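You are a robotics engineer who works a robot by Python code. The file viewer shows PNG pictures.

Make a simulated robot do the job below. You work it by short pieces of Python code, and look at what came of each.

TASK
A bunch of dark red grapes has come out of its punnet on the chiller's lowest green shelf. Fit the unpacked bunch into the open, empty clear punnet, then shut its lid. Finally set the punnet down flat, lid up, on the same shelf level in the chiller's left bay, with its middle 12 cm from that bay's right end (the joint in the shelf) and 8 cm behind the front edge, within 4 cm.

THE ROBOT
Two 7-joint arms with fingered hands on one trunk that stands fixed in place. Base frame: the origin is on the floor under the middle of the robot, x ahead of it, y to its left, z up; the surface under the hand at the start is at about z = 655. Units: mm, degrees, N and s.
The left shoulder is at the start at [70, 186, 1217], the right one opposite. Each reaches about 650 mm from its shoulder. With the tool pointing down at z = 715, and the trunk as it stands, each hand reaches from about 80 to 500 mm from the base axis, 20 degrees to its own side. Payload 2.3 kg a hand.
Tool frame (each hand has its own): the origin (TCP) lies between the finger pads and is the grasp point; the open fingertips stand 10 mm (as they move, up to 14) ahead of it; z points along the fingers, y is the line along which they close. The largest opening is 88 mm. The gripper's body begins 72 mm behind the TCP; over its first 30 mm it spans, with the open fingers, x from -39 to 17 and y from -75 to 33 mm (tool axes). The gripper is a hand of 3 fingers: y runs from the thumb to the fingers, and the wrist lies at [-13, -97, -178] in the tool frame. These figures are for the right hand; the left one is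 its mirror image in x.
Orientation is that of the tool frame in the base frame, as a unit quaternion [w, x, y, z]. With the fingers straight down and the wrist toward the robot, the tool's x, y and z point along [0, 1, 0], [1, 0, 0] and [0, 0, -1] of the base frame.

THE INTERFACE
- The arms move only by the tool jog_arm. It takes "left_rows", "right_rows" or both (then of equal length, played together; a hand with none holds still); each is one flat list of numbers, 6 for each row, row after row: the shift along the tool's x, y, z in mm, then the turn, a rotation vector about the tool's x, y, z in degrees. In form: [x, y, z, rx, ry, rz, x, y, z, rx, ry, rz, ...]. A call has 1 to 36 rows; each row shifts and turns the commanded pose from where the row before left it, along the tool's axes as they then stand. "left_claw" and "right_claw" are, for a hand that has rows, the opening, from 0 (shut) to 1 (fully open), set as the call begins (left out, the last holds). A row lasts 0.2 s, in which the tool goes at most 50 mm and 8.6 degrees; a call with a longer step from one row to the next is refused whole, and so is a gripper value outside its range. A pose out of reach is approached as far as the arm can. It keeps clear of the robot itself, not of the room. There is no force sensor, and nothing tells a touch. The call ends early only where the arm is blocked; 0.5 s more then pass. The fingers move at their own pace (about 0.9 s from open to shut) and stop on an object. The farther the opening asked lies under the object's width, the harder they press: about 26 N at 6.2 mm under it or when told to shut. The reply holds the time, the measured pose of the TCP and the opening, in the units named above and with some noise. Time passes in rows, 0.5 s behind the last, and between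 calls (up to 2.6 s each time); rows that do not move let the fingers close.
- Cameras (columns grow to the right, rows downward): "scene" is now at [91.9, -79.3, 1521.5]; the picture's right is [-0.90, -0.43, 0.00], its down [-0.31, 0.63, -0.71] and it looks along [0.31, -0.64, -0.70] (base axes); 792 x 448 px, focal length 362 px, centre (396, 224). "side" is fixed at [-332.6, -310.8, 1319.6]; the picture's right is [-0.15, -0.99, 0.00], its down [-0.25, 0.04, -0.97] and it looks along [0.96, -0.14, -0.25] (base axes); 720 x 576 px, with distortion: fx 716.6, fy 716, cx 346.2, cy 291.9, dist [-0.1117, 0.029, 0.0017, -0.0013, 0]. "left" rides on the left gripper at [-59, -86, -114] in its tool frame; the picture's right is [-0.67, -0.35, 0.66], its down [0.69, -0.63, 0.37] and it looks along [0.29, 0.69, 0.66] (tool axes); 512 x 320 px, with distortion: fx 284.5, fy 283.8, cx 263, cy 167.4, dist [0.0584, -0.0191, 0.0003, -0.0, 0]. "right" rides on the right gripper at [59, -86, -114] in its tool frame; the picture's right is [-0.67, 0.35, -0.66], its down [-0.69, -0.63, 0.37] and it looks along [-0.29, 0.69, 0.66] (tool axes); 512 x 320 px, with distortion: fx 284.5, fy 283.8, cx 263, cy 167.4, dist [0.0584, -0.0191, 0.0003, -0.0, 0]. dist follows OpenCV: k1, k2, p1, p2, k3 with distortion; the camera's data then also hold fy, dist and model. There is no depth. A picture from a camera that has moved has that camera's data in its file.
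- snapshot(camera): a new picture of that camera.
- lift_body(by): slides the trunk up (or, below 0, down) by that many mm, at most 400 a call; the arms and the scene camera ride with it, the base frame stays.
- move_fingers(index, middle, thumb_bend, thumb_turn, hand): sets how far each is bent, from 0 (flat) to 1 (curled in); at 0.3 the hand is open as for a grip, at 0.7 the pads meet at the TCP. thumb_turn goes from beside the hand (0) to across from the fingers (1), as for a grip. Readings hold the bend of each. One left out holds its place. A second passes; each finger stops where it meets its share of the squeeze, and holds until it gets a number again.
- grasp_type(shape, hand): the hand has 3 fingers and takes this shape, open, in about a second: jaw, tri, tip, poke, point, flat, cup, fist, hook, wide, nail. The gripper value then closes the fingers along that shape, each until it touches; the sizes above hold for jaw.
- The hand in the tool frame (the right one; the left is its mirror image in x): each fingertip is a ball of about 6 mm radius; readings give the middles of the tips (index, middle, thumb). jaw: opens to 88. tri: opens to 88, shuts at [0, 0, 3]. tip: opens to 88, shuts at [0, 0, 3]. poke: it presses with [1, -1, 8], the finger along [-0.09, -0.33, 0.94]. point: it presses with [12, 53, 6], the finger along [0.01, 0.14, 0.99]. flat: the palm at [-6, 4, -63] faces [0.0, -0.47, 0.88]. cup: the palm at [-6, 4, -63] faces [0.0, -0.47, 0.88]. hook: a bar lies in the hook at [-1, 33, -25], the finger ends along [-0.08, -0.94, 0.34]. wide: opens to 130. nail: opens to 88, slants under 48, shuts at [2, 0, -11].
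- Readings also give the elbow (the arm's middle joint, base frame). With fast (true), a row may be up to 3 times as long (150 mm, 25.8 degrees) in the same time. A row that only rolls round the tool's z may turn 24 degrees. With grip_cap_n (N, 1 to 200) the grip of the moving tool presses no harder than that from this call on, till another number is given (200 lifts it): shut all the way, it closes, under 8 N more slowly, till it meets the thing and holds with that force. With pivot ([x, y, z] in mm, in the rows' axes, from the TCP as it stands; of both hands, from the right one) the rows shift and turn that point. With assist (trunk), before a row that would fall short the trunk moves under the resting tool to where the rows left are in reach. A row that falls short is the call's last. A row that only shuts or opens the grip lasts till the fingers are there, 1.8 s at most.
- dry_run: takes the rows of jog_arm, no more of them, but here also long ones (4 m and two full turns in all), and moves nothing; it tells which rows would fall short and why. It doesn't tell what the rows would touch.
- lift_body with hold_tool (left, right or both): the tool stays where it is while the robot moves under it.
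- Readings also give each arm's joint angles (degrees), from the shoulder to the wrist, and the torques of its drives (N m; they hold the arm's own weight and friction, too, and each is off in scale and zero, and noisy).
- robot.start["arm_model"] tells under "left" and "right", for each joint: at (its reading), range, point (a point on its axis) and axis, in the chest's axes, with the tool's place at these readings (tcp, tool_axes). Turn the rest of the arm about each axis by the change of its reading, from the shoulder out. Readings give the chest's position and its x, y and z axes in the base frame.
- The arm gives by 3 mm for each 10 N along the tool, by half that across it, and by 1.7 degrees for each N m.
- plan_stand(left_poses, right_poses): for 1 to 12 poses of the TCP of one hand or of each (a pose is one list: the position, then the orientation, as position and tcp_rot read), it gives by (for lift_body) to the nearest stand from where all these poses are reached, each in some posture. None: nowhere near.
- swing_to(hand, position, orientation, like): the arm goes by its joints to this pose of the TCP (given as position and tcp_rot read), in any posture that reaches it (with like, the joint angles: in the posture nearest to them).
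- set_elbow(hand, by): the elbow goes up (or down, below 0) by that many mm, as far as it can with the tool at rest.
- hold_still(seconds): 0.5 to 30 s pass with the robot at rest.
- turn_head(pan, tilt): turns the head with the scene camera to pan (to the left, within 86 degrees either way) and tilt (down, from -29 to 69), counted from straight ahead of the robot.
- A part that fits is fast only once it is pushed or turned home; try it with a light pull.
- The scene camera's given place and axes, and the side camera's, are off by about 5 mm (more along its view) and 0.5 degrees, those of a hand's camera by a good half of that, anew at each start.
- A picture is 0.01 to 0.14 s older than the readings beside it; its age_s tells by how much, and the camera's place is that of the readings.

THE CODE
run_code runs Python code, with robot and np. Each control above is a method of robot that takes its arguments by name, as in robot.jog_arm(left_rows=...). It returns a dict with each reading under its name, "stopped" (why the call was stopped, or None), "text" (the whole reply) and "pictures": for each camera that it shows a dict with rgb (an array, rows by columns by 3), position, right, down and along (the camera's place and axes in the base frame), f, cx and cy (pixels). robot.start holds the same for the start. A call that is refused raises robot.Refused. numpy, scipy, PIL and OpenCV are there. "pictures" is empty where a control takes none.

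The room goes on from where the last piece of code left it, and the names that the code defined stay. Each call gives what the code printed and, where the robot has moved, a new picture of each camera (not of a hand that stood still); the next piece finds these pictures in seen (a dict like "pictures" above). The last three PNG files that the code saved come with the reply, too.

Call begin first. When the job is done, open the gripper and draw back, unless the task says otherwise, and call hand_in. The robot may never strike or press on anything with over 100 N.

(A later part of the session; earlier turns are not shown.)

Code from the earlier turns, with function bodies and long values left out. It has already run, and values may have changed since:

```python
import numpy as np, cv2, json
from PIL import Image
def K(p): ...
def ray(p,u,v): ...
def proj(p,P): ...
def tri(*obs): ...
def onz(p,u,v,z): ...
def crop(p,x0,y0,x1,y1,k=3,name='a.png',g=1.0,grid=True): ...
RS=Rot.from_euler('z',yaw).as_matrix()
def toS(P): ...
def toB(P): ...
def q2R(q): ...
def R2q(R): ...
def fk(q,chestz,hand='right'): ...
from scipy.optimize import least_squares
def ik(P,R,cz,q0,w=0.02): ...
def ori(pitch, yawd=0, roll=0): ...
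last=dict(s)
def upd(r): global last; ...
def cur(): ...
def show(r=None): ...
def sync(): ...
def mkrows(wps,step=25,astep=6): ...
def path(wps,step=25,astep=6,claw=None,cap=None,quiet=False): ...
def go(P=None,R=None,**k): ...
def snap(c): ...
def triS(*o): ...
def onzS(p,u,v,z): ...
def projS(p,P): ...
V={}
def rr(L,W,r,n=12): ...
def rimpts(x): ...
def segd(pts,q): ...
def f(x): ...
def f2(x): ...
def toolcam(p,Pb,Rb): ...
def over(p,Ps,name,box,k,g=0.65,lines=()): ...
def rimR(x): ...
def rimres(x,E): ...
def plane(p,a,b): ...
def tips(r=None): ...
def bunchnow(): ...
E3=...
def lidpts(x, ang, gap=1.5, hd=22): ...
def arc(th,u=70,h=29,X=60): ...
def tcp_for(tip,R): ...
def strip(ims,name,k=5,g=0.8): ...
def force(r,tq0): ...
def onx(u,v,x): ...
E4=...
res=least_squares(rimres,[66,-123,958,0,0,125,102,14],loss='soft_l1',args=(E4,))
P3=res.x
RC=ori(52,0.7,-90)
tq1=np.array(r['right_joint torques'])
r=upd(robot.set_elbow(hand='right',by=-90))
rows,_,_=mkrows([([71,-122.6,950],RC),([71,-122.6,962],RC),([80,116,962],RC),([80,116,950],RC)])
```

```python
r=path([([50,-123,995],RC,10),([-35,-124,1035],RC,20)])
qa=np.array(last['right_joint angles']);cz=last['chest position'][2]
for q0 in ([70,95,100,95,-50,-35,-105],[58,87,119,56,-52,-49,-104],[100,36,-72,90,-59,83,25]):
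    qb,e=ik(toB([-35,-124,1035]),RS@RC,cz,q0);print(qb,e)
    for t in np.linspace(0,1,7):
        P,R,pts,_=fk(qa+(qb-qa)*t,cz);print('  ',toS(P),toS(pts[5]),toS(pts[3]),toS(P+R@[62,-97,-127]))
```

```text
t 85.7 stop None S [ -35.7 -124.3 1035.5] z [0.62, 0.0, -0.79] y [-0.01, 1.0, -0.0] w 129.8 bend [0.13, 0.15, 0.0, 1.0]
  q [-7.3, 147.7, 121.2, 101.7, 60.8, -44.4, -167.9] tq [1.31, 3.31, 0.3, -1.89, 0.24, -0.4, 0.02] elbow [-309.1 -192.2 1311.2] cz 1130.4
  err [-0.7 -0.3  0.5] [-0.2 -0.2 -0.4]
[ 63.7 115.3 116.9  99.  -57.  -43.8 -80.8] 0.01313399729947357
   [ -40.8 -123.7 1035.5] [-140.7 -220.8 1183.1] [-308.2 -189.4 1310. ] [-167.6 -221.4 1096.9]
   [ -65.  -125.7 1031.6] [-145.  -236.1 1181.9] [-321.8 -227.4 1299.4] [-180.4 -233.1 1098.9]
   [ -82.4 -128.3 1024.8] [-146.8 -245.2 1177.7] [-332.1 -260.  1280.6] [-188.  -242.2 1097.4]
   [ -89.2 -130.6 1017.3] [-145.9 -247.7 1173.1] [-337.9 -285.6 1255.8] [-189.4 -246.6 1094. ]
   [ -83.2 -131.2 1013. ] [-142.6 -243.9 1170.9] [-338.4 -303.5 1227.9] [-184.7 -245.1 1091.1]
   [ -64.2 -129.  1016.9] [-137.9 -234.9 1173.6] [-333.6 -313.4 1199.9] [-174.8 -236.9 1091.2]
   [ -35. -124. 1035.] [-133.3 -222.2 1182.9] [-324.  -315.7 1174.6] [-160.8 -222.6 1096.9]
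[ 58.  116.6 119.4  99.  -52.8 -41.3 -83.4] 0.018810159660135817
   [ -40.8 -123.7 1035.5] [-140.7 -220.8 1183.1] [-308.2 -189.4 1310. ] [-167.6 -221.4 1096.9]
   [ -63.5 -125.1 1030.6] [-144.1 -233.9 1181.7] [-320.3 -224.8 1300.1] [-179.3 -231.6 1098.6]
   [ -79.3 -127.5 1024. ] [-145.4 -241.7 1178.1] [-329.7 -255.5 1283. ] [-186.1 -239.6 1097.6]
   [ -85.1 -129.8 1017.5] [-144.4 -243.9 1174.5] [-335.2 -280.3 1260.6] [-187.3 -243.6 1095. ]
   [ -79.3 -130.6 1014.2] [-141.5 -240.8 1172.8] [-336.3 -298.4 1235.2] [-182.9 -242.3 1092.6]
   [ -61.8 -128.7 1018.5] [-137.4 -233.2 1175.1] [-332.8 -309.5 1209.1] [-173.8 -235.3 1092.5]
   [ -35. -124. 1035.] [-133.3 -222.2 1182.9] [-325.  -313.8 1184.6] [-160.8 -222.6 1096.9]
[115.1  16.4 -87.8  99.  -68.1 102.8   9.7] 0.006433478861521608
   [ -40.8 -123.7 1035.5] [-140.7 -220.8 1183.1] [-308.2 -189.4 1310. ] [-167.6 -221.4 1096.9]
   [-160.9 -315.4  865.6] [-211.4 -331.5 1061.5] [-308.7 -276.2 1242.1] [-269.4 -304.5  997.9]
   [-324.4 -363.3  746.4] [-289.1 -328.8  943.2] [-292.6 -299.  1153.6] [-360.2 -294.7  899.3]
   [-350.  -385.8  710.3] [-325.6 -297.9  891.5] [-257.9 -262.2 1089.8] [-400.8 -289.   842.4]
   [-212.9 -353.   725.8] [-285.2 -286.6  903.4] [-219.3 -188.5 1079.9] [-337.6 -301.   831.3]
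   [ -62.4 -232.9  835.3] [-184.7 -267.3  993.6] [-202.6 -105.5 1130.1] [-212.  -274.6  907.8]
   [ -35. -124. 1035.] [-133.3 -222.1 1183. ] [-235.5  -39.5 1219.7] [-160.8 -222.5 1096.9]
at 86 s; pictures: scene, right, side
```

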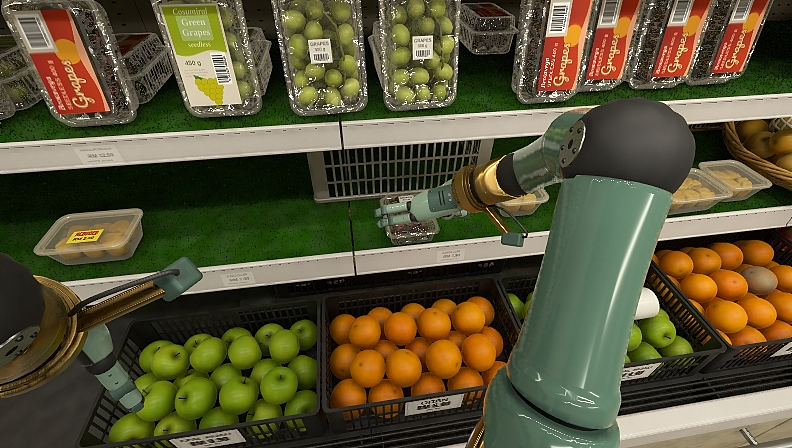

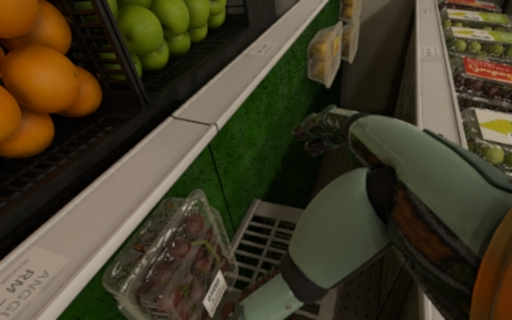

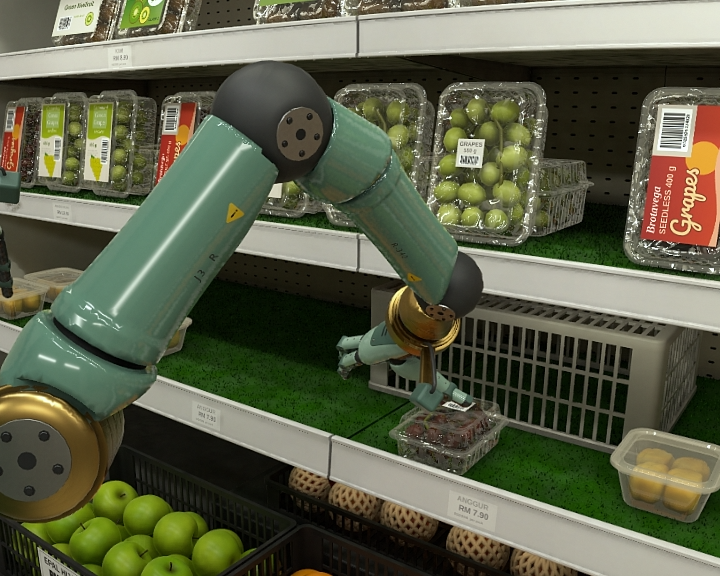

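```python
qb,e=ik(toB([-35,-124,1035]),RS@RC,cz,[88,108,98,99,-65,-50,-75]);print(qb,e)
print(np.array([toS(fk(qa+(qb-qa)*t,cz)[0]) for t in np.linspace(0,1,7)]))
r=upd(robot.swing_to(hand='right',position=toB([-35,-124,1035]).tolist(),orientation=R2q(RS@RC),like=qb.tolist()));show();sync()
rows,_,_=mkrows([([55,-122.6,992],RC),([71,-122.6,950],RC),([71,-122.6,962],RC),([80,116,962],RC),([80,116,950],RC)])
print(robot.dry_run(right_rows=[float(x) for x in np.concatenate(rows)])['text'])
```

```text
[ 88.1 111.6 104.1  99.  -70.1 -53.7 -74.2] 0.0021776851592755116
[[ -40.8 -123.7 1035.5]
 [ -70.2 -129.8 1037.3]
 [ -93.6 -134.1 1029.4]
 [-104.5 -135.5 1016.9]
 [ -98.3 -133.8 1007.1]
 [ -73.7 -129.2 1009.7]
 [ -35.  -124.  1035. ]]
t 89.3 stop None S [ -35.7 -123.1 1035.1] z [0.61, 0.01, -0.79] y [-0.02, 1.0, -0.0] w 129.8 bend [0.13, 0.15, 0.0, 1.0]
  q [87.8, 112.6, 104.7, 101.0, -70.4, -53.6, -73.2] tq [0.74, -0.19, 3.37, -0.6, 0.15, 0.47, -0.02] elbow [-321.5 -319.8 1139.5] cz 1130.9
every row is in reach
right fingertips at the last pose, as now bent (base frame): [[637.0, -335.0, 957.0], [646.0, -343.0, 965.0], [538.0, -436.0, 961.0]]
at 89 s; pictures: scene, side
```

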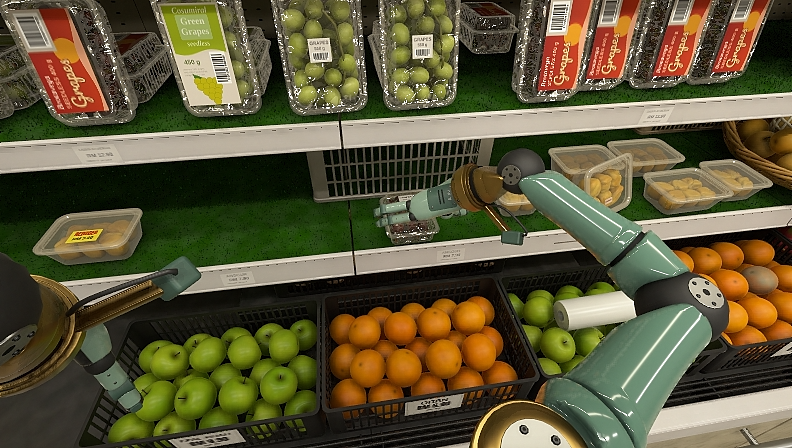

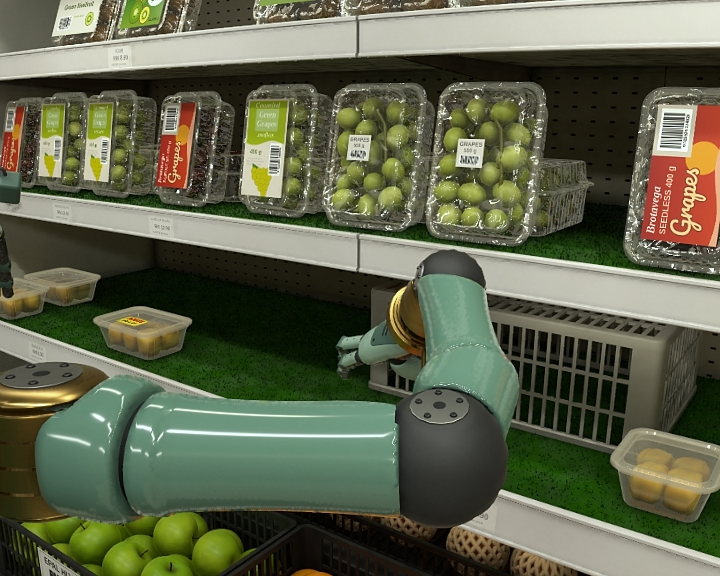

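```python
r=path([([55,-122.6,992],RC,18),([70,-122.6,963],RC,7)])
r=upd(robot.hold_still(seconds=0.5));tq1=np.array(r['right_joint torques'])
r=path([([71,-122.6,948],RC,4)]);print(force(r,tq1))
r=upd(robot.jog_arm(right_rows=[0]*6,right_claw=0,grip_cap_n=12));show();print(tips(),force(r,tq1))
r=upd(robot.hold_still(seconds=1));show();print(tips(),force(r,tq1))
V['r21']=snap('right');V['s21']=snap('side');V['sc21']=snap('scene')
over(V['r21'],list(tips()),'a.png',(100,60,420,320),4,0.6,lines=[rimpts(P3)])
over(V['sc21'],list(tips()),'c.png',(350,160,480,260),8,0.8)
```

```text
t 92.5 stop None S [  71.2 -122.8  964. ] z [0.62, 0.01, -0.78] y [-0.01, 1.0, 0.0] w 129.8 bend [0.13, 0.15, 0.0, 1.0]
  q [84.6, 86.6, 90.8, 55.2, -48.9, -48.1, -106.0] tq [2.2, 0.73, 2.64, -0.42, 0.2, 0.33, 0.03] elbow [-242.  -250.9 1128.8] cz 1131.3
  err [ 1.2 -0.2  1. ] [ 0.1 -0.3 -0.2]
t 94.3 stop None S [  71.3 -124.2  949.6] z [0.62, 0.0, -0.79] y [-0.01, 1.0, -0.0] w 129.8 bend [0.13, 0.15, 0.0, 1.0]
  q [81.9, 85.1, 89.3, 52.8, -43.9, -46.3, -110.2] tq [1.45, -0.4, 1.44, -0.25, 0.16, -0.2, 0.11] elbow [-239.9 -246.1 1122.1] cz 1131.5
  err [ 0.3 -1.6  1.6] [-0.1 -0.2 -0.2]
[-0.4  0.9 -2.9]
t 95.0 stop None S [  71.3 -124.3  949.4] z [0.62, 0.0, -0.79] y [-0.01, 1.0, -0.0] w 125.1 bend [0.14, 0.21, 0.0, 1.0]
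  q [81.9, 84.9, 89.3, 52.4, -43.9, -46.4, -110.2] tq [1.65, -0.02, 1.58, 0.1, 0.17, 0.0, 0.09] elbow [-240.4 -243.2 1127.3] cz 1131.5
[[  58.7  -54.4  955.7]
 [  76.2  -61.5  958.3]
 [  65.2 -196.2  961. ]] [-1.6  0.5 -1.7]
t 96.0 stop None S [  71.2 -124.   949.5] z [0.62, 0.0, -0.79] y [-0.01, 1.0, -0.0] w 121.7 bend [0.16, 0.24, 0.0, 1.0]
  q [81.9, 85.0, 89.3, 52.5, -43.7, -46.4, -110.3] tq [1.19, -0.05, 1.68, 0.0, 0.26, 0.14, 0.01] elbow [-240.4 -243.2 1127.3] cz 1131.4
[[  59.6  -56.7  954.4]
 [  77.6  -64.4  957.1]
 [  65.5 -192.9  958.8]] [-0.6  0.5 -2.6]
at 96 s; pictures: scene, right, side, a.png, c.png
```

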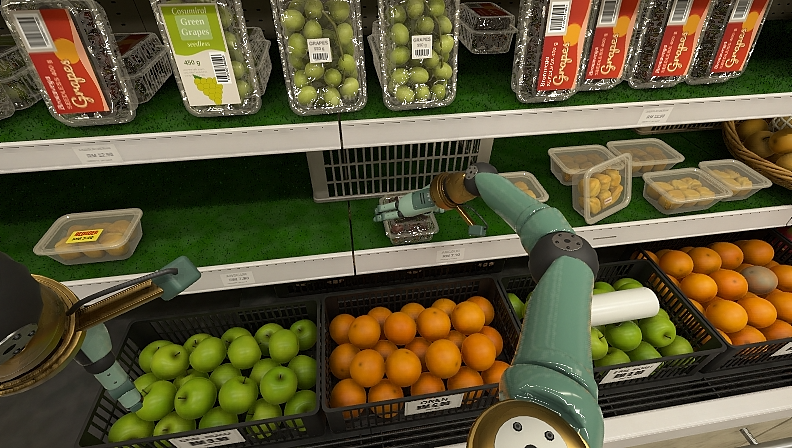

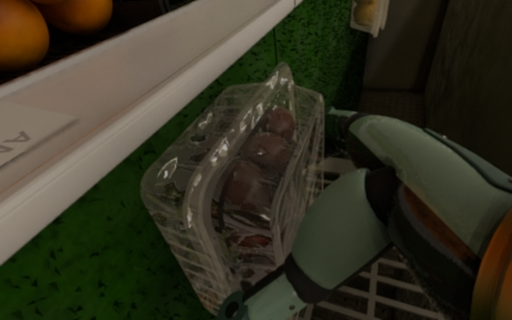

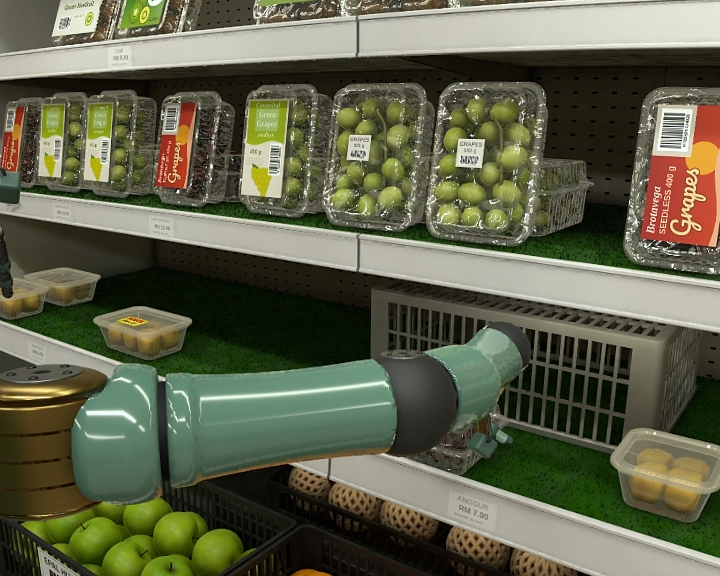

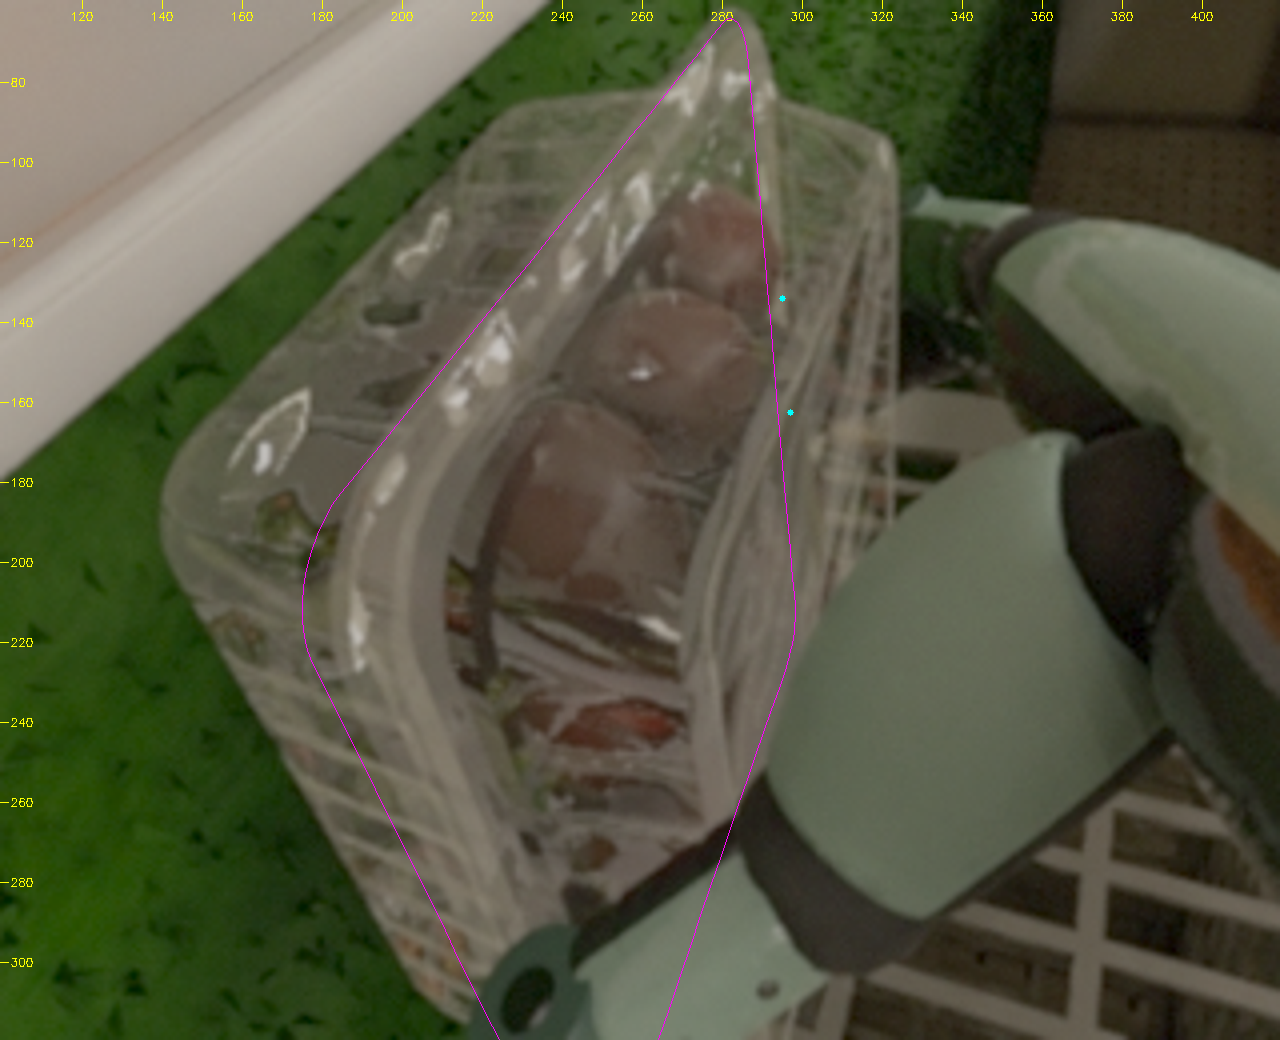

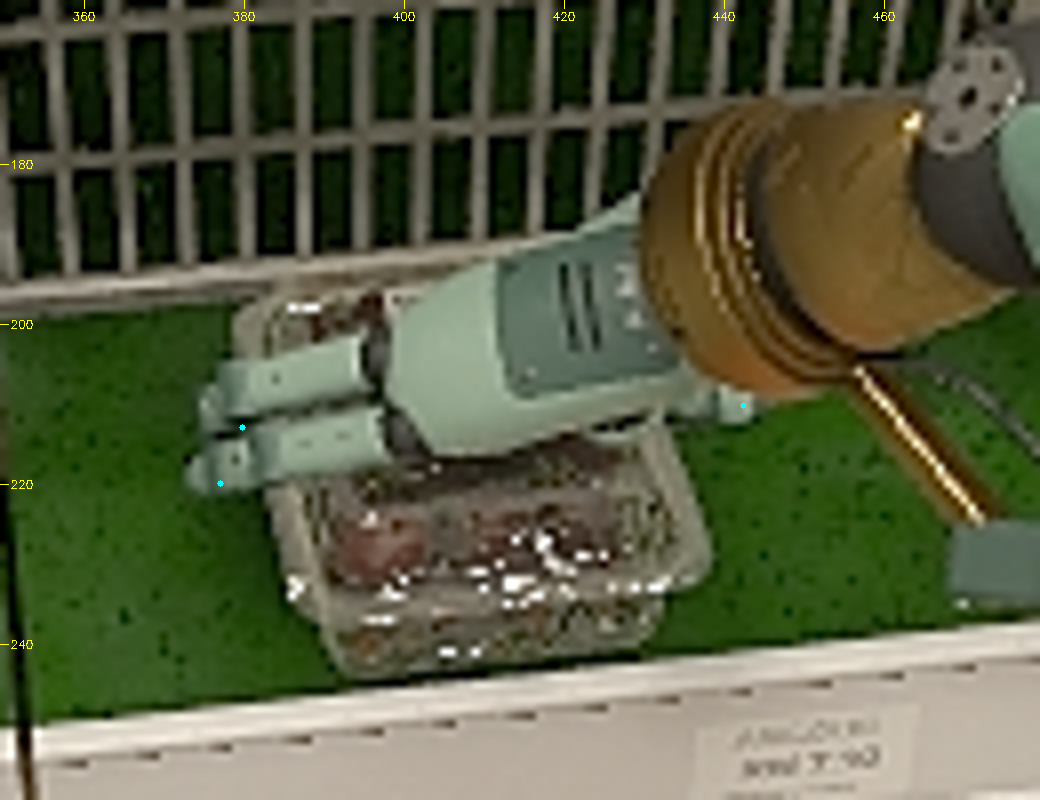

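```python
ims=[];ims2=[]
for zt in (952,955,958):
    r=path([([71,-122.3,zt],RC,2)],quiet=True,claw=0,cap=12)
    r=upd(robot.hold_still(seconds=0.8));print(zt,cur()[0],r['right_gripper_width'],r['right_bend'],force(r,tq1));print(tips())
    p=snap('right');over(p,list(tips()),'t.png',(120,40,380,320),2,0.6,lines=[rimpts(P3)]);ims.append(np.array(Image.open('t.png')))
Image.fromarray(np.hstack(ims)).save('a.png')
V['sc22']=snap('scene');over(V['sc22'],list(tips()),'c.png',(350,160,480,260),8,0.8)
import os;os.remove('t.png')
```

```text
err [ 0.9 -0.9 -0.3] [ 0.1 -0.2 -0.2]
952 [  71.9 -123.   951.8] 118.1 [0.2, 0.25, 0.0, 1.0] [ 1.  -1.5 -2.3]
[[  62.3  -59.2  954.8]
 [  78.8  -66.   958.9]
 [  67.2 -189.5  958.9]]
  err [ 1.9 -1.4 -0.6] [-0.  -0.2 -0.1]
955 [  70.6 -124.2  955.5] 104.3 [0.26, 0.28, 0.0, 1.0] [ 0.6 -0.2 -2.9]
[[  63.6  -66.9  954.5]
 [  78.7  -70.9  959.7]
 [  70.  -182.5  957.8]]
  err [ 0.8 -1.7 -0.4] [ 0.  -0.  -0.1]
958 [  71.2 -124.   957.9] 98.0 [0.28, 0.3, 0.15, 0.98] [-0.7 -0.7 -1.7]
[[  66.   -70.4  955.4]
 [  80.4  -73.2  961.8]
 [  71.7 -179.1  959.6]]
at 102 s; pictures: scene, right, side, a.png, c.png
```

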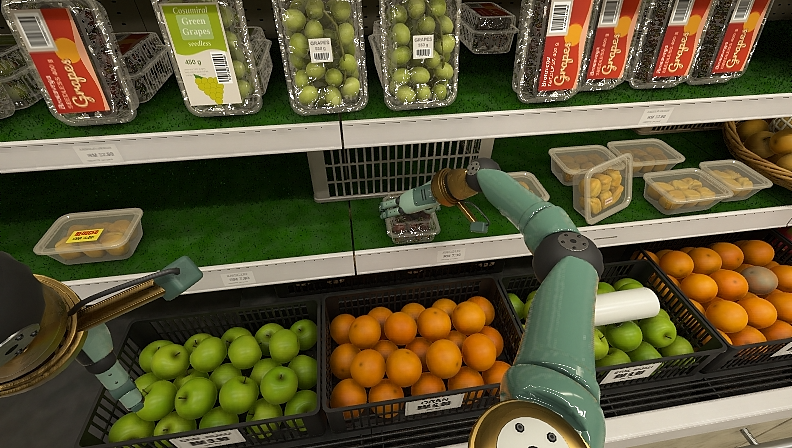

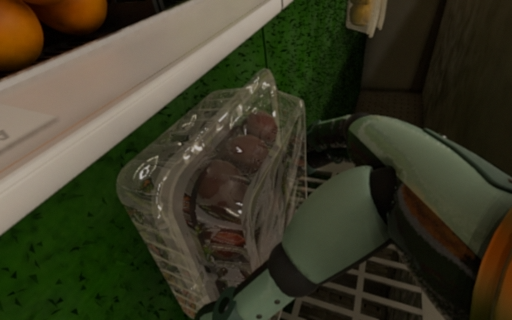

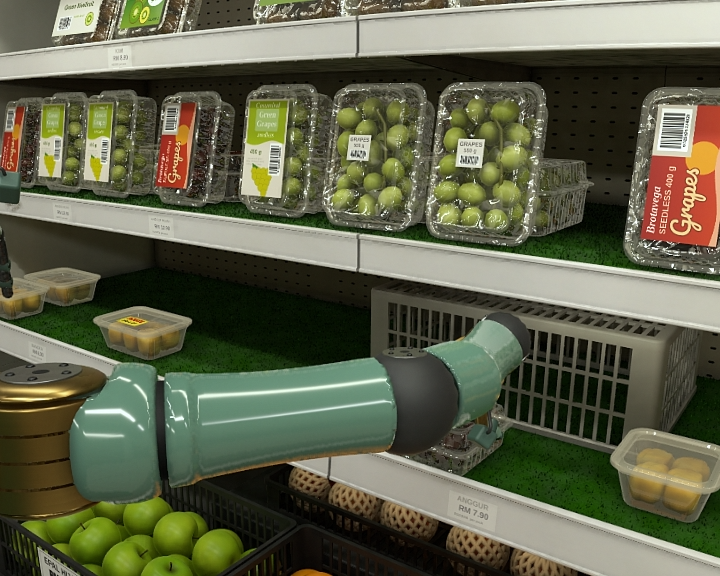

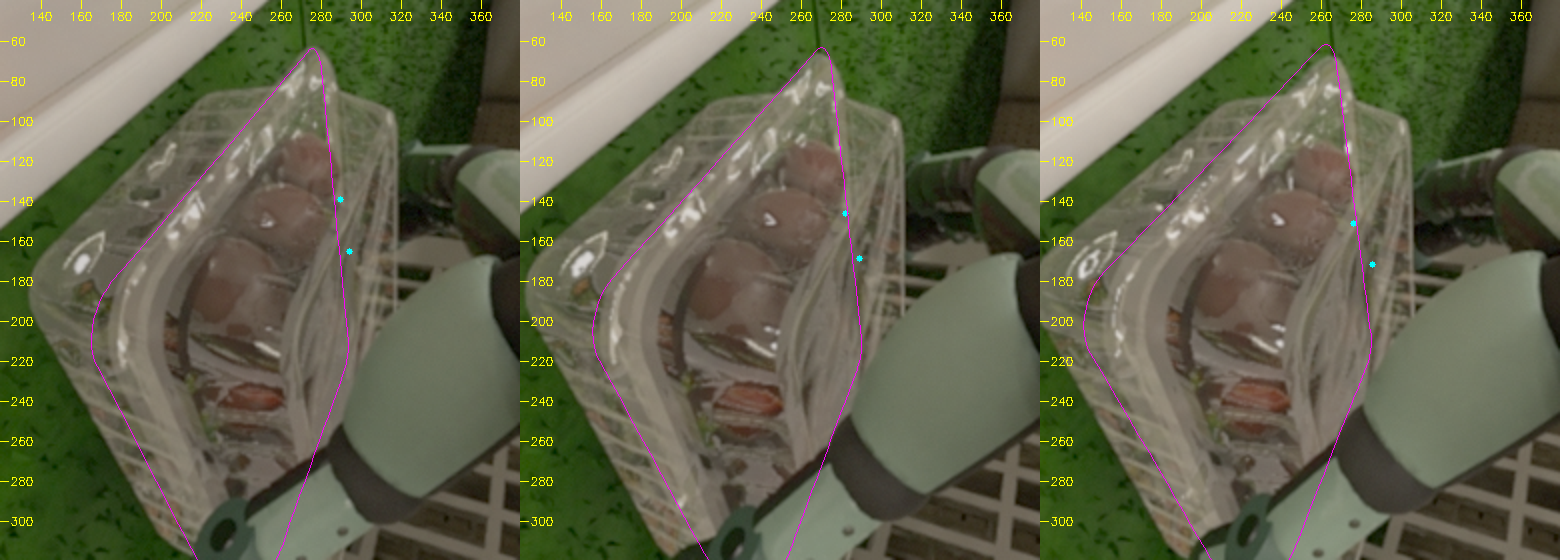

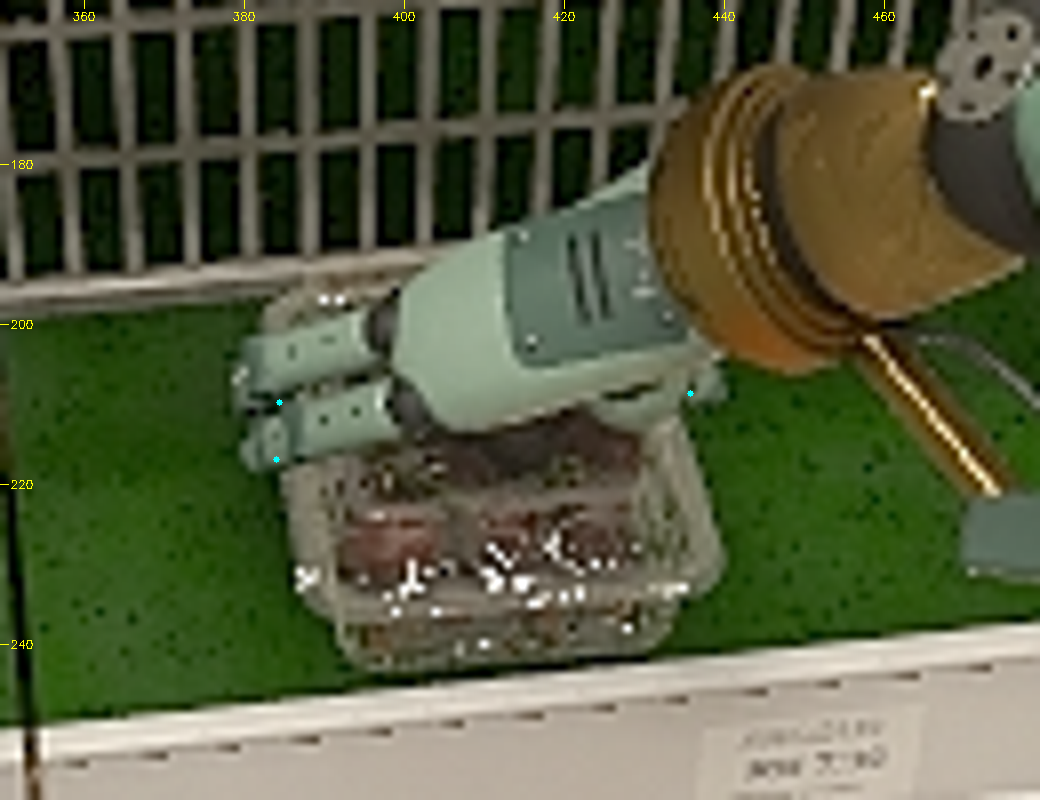

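```python
ims=[]
for zt in (962,966):
    r=path([([71,-122.3,zt],RC,2)],quiet=True)
    r=upd(robot.hold_still(seconds=0.8));print(zt,cur()[0],r['right_gripper_width'],r['right_bend'],force(r,tq1));print(tips())
    p=snap('right');over(p,list(tips()),'a.png',(80,40,380,320),2,0.6,lines=[rimpts(P3)]);ims.append(np.array(Image.open('a.png')))
Image.fromarray(np.hstack(ims)).save('a.png')
V['sc23']=snap('scene');over(V['sc23'],list(tips()),'c.png',(350,160,480,260),8,0.8)
```

```text
err [-0.  -1.4  0.6] [ 0.2 -0.3 -0.2]
962 [  70.7 -123.3  962.7] 92.9 [0.31, 0.32, 0.38, 0.97] [ 0.5  0.4 -3.1]
[[  67.8  -72.6  959.8]
 [  80.2  -75.3  967.2]
 [  71.2 -176.2  962.6]]
  err [-0.6 -0.3  0.1] [-0.  -0.1 -0.2]
966 [  70.4 -122.7  966.5] 92.3 [0.32, 0.33, 0.38, 0.97] [ 0.9 -0.1 -0.3]
[[  67.2  -72.7  963. ]
 [  78.2  -76.1  969.3]
 [  71.  -175.   966.3]]
at 106 s; pictures: scene, right, side, a.png, c.png
```

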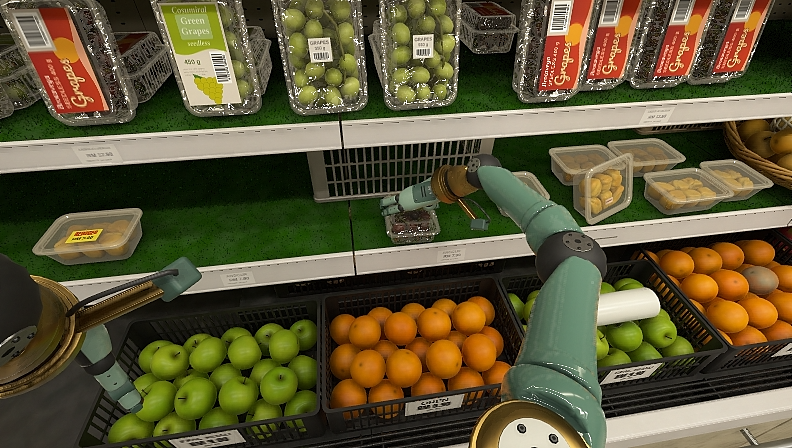

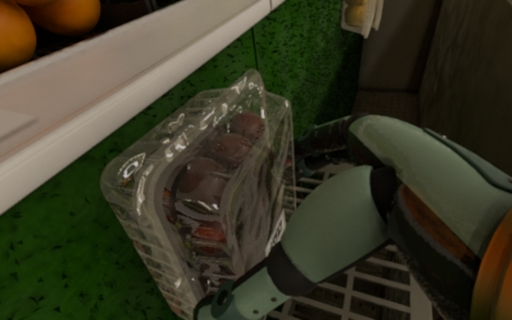

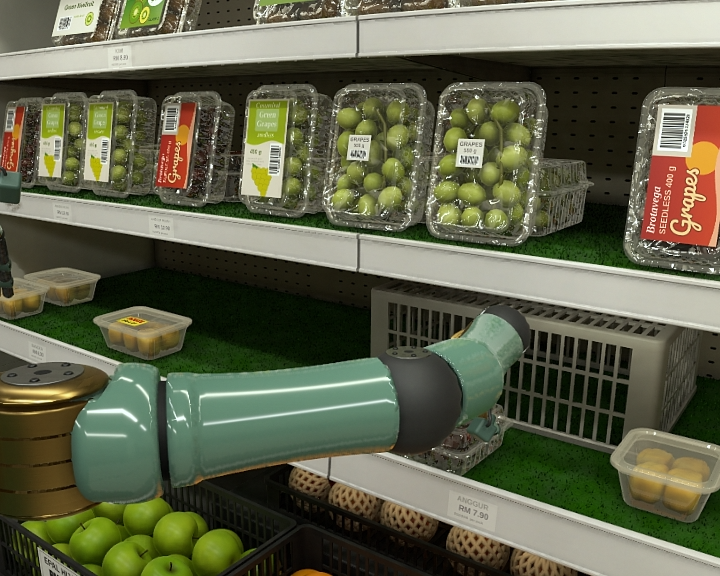

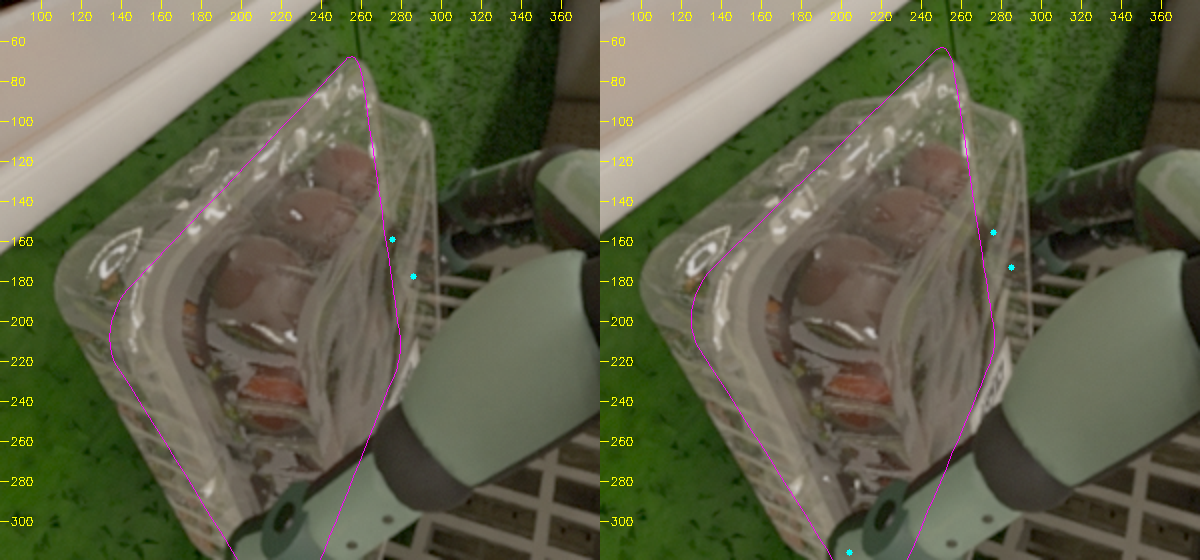

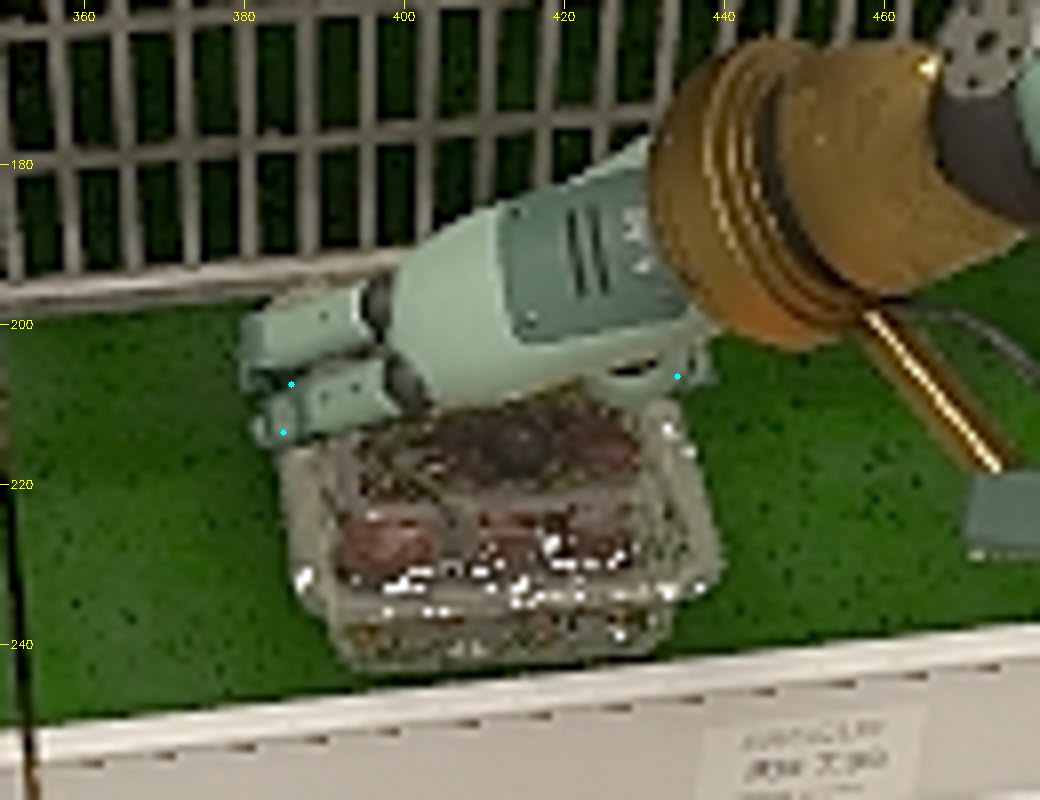

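```python
V['r23']=snap('right');V['s23']=snap('side')
def model(x,hd=21):
    R=rimR(x)
    return [rr(x[5],x[6],14)@R.T+x[:3],(rr(x[5]-24,x[6]-22,9)+[0,0,hd])@R.T+x[:3],(rr(x[5]-24,x[6]-22,9)+[0,0,-32])@R.T+x[:3]]
over(V['r20'],[[83.7,-122.9,978.6]],'a.png',(80,40,380,320),4,0.55,lines=model(P3))
over(V['r23'],[[83.7,-122.9,978.6]]+list(tips()),'b.png',(80,40,380,320),4,0.55,lines=model(P3))
strip([V['s18']['rgb'][380:490,380:530],V['s23']['rgb'][380:490,380:530]],'c.png',5)
```

```text
at 106 s; pictures: a.png, b.png, c.png
```

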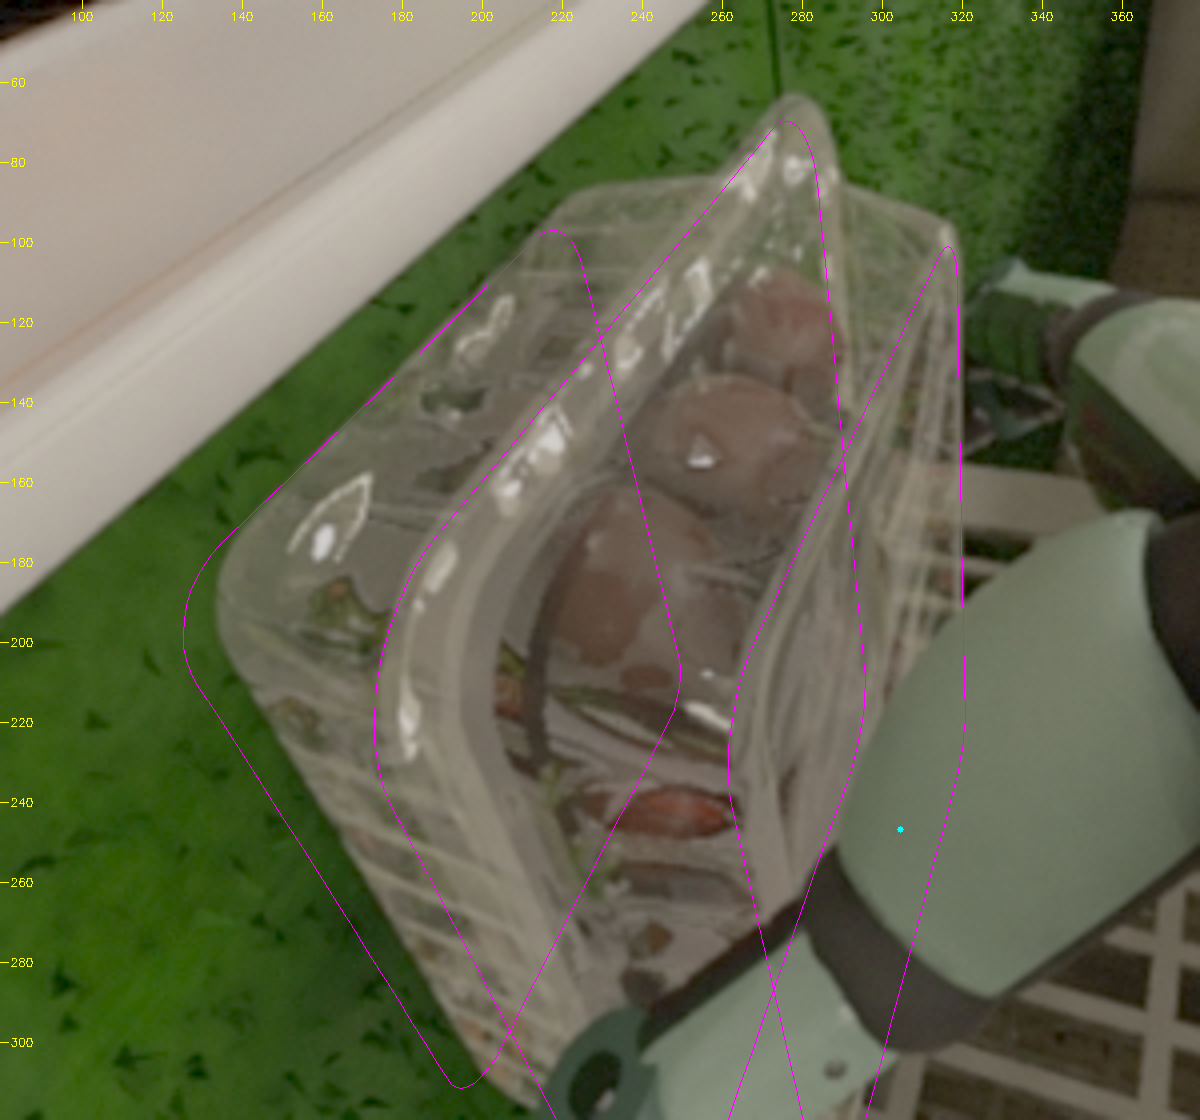

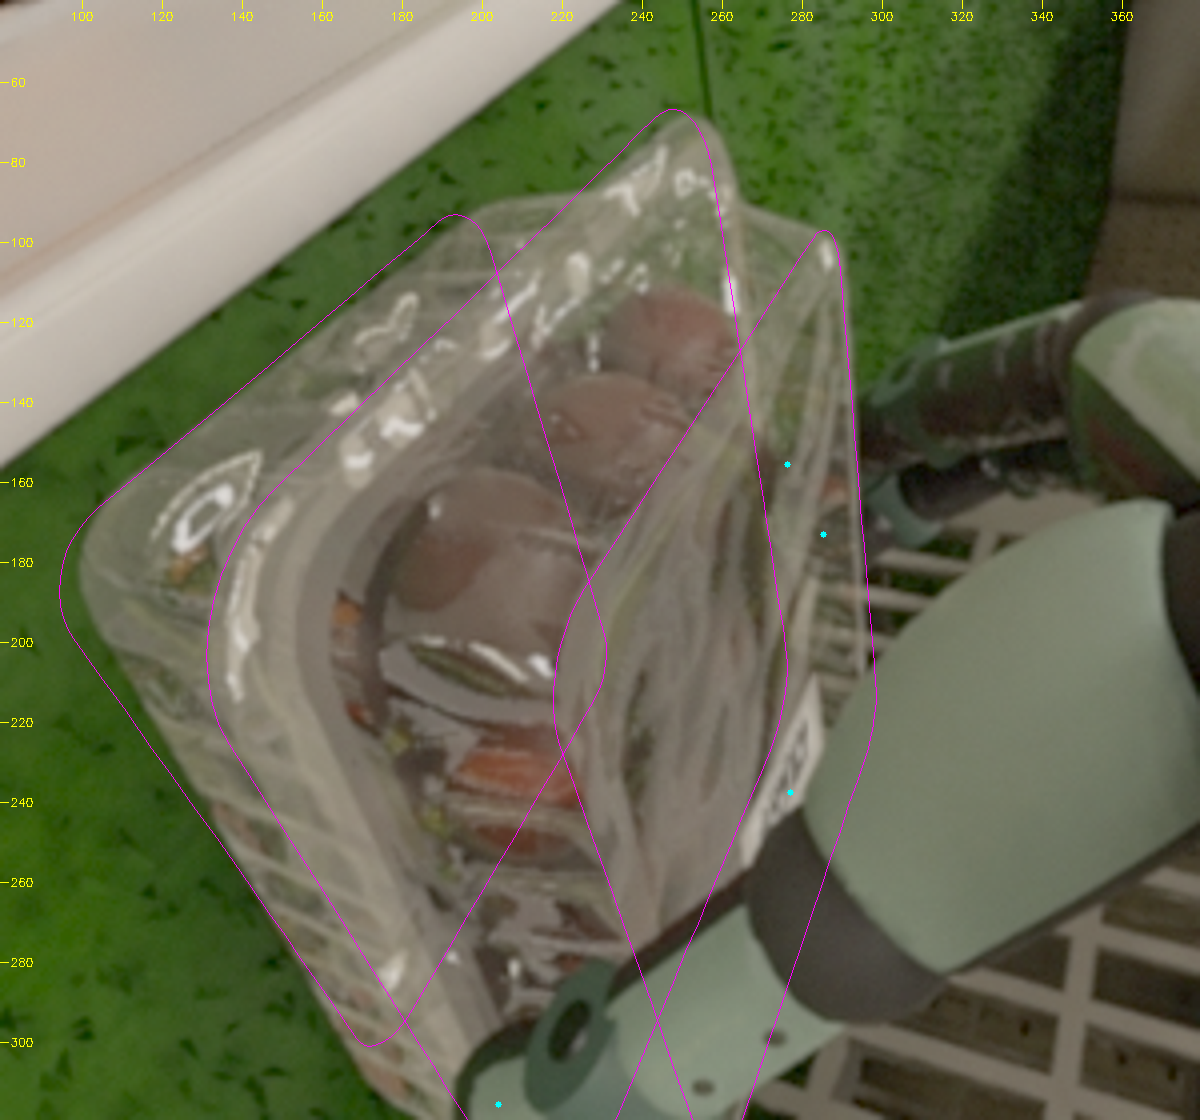

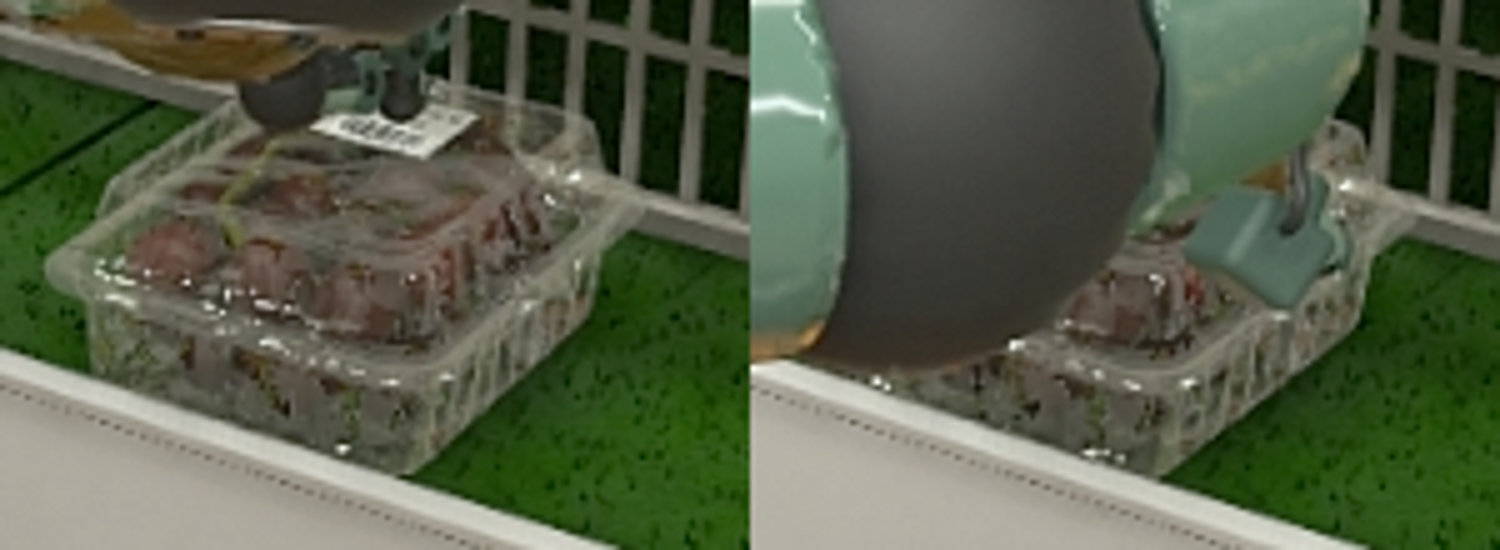

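```python
r=upd(robot.jog_arm(right_rows=[0]*6,right_claw=0.88));show()
r=path([([68,-125,961],RC,2)],quiet=True)
r=upd(robot.hold_still(seconds=0.5));tq1=np.array(r['right_joint torques']);show()
r=upd(robot.jog_arm(right_rows=[0]*6,right_claw=0,grip_cap_n=16));show();print(tips(),force(r,tq1))
for i in range(3):
    r=upd(robot.hold_still(seconds=0.8));print(r['right_gripper_width'],r['right_bend'],force(r,tq1))
print(tips())
V['r24']=snap('right')
over(V['r24'],list(tips()),'a.png',(80,40,380,320),3,0.55,lines=model(P3))
```

```text
t 107.1 stop None S [  70.5 -123.1  966.5] z [0.62, 0.01, -0.79] y [-0.01, 1.0, 0.0] w 113.5 bend [0.21, 0.21, 0.0, 1.0]
  q [85.7, 86.7, 90.2, 55.4, -49.6, -48.5, -105.5] tq [1.98, 0.29, 2.69, -0.46, 0.22, 0.31, -0.01] elbow [-241.8 -250.8 1129.8] cz 1130.2
  err [ 0.2 -1.6  1.2] [ 0.1 -0.1 -0.2]
t 108.8 stop None S [  68.2 -126.7  962.2] z [0.62, 0.01, -0.79] y [-0.01, 1.0, 0.0] w 113.6 bend [0.21, 0.21, 0.0, 1.0]
  q [84.9, 88.0, 89.7, 56.9, -48.2, -47.4, -106.3] tq [1.92, 0.11, 2.84, -0.59, 0.22, 0.31, -0.01] elbow [-246.9 -253.6 1127. ] cz 1130.2
t 110.6 stop None S [  66.8 -126.3  962.6] z [0.62, 0.01, -0.79] y [-0.01, 1.0, 0.0] w 95.0 bend [0.29, 0.3, 0.38, 0.98]
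  q [84.9, 87.8, 89.7, 56.5, -48.0, -47.6, -106.5] tq [1.02, -0.32, 1.88, -0.62, 0.16, -0.07, -0.01] elbow [-245.6 -254.8 1126.1] cz 1131.3
[[  62.3  -72.7  961.5]
 [  76.4  -75.2  966.6]
 [  68.  -178.3  963.4]] [ 0.4  0.5 -3.1]
86.0 [0.28, 0.29, 0.36, 0.98] [-0.2  1.2 -2.9]
85.4 [0.28, 0.29, 0.36, 0.98] [-0.5  0.8 -3.8]
85.5 [0.28, 0.29, 0.36, 0.98] [-1.3  0.2 -2.9]
[[  63.1  -73.7  960.2]
 [  77.4  -76.6  966.9]
 [  69.4 -178.9  962.7]]
at 113 s; pictures: scene, right, side, a.png
```

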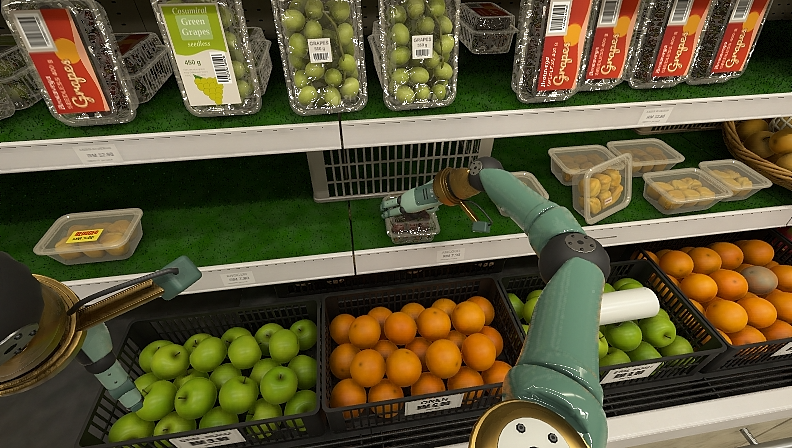

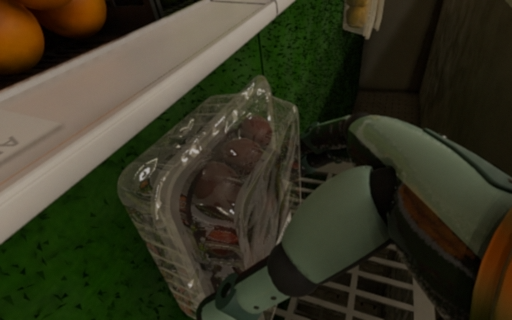

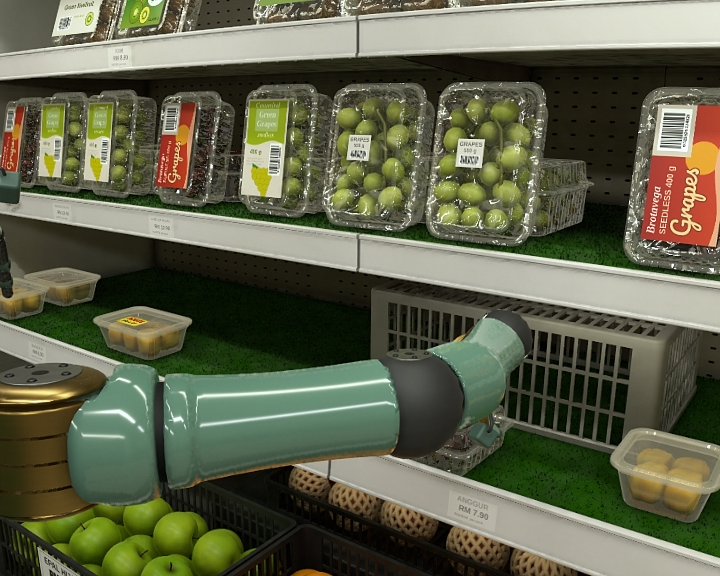

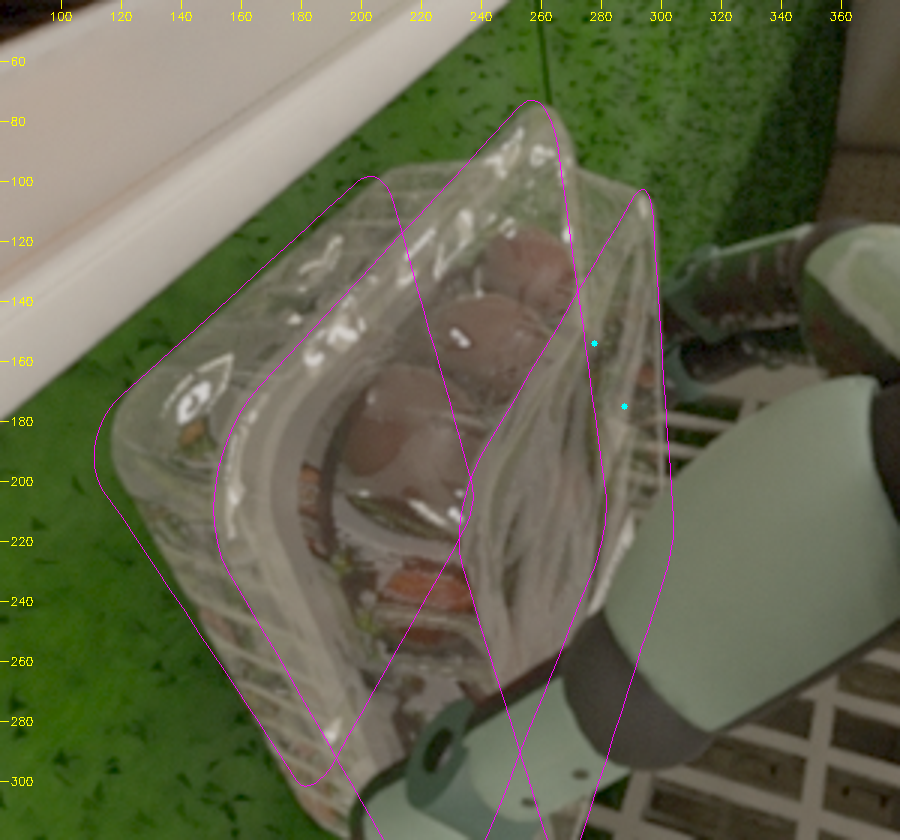

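```python
ims=[V['r24']['rgb'][40:320,80:380]]
for zt in (967,972):
    r=path([([68,-125,zt],RC,2.5)],quiet=True)
    r=upd(robot.hold_still(seconds=0.8));print(zt,cur()[0],r['right_gripper_width'],r['right_bend'],force(r,tq1));print(tips())
    p=snap('right');ims.append(p['rgb'][40:320,80:380])
im=(255*(np.hstack(ims)/255.)**0.55).astype(np.uint8);Image.fromarray(im).resize((1800,560),Image.BICUBIC).save('a.png')
V['sc25']=snap('scene');over(V['sc25'],list(tips()),'c.png',(350,160,480,260),8,0.8)
```

```text
err [-0.3 -0.4  1.7] [ 0.  -0.2 -0.2]
967 [  67.3 -125.7  969. ] 87.5 [0.29, 0.32, 0.3, 0.98] [ 1.1 -0.9 -2.7]
[[  62.5  -74.4  964.3]
 [  77.1  -79.6  972.2]
 [  68.6 -175.2  969. ]]
  err [ 1.1 -2.   0.9] [-0.1 -0.2 -0.2]
972 [  68.3 -125.6  971.9] 85.4 [0.31, 0.34, 0.32, 0.98] [-0.8  0.5 -0.1]
[[  65.8  -77.2  967.7]
 [  78.8  -79.9  974.2]
 [  70.1 -173.6  970.5]]
at 117 s; pictures: scene, right, side, a.png, c.png
```

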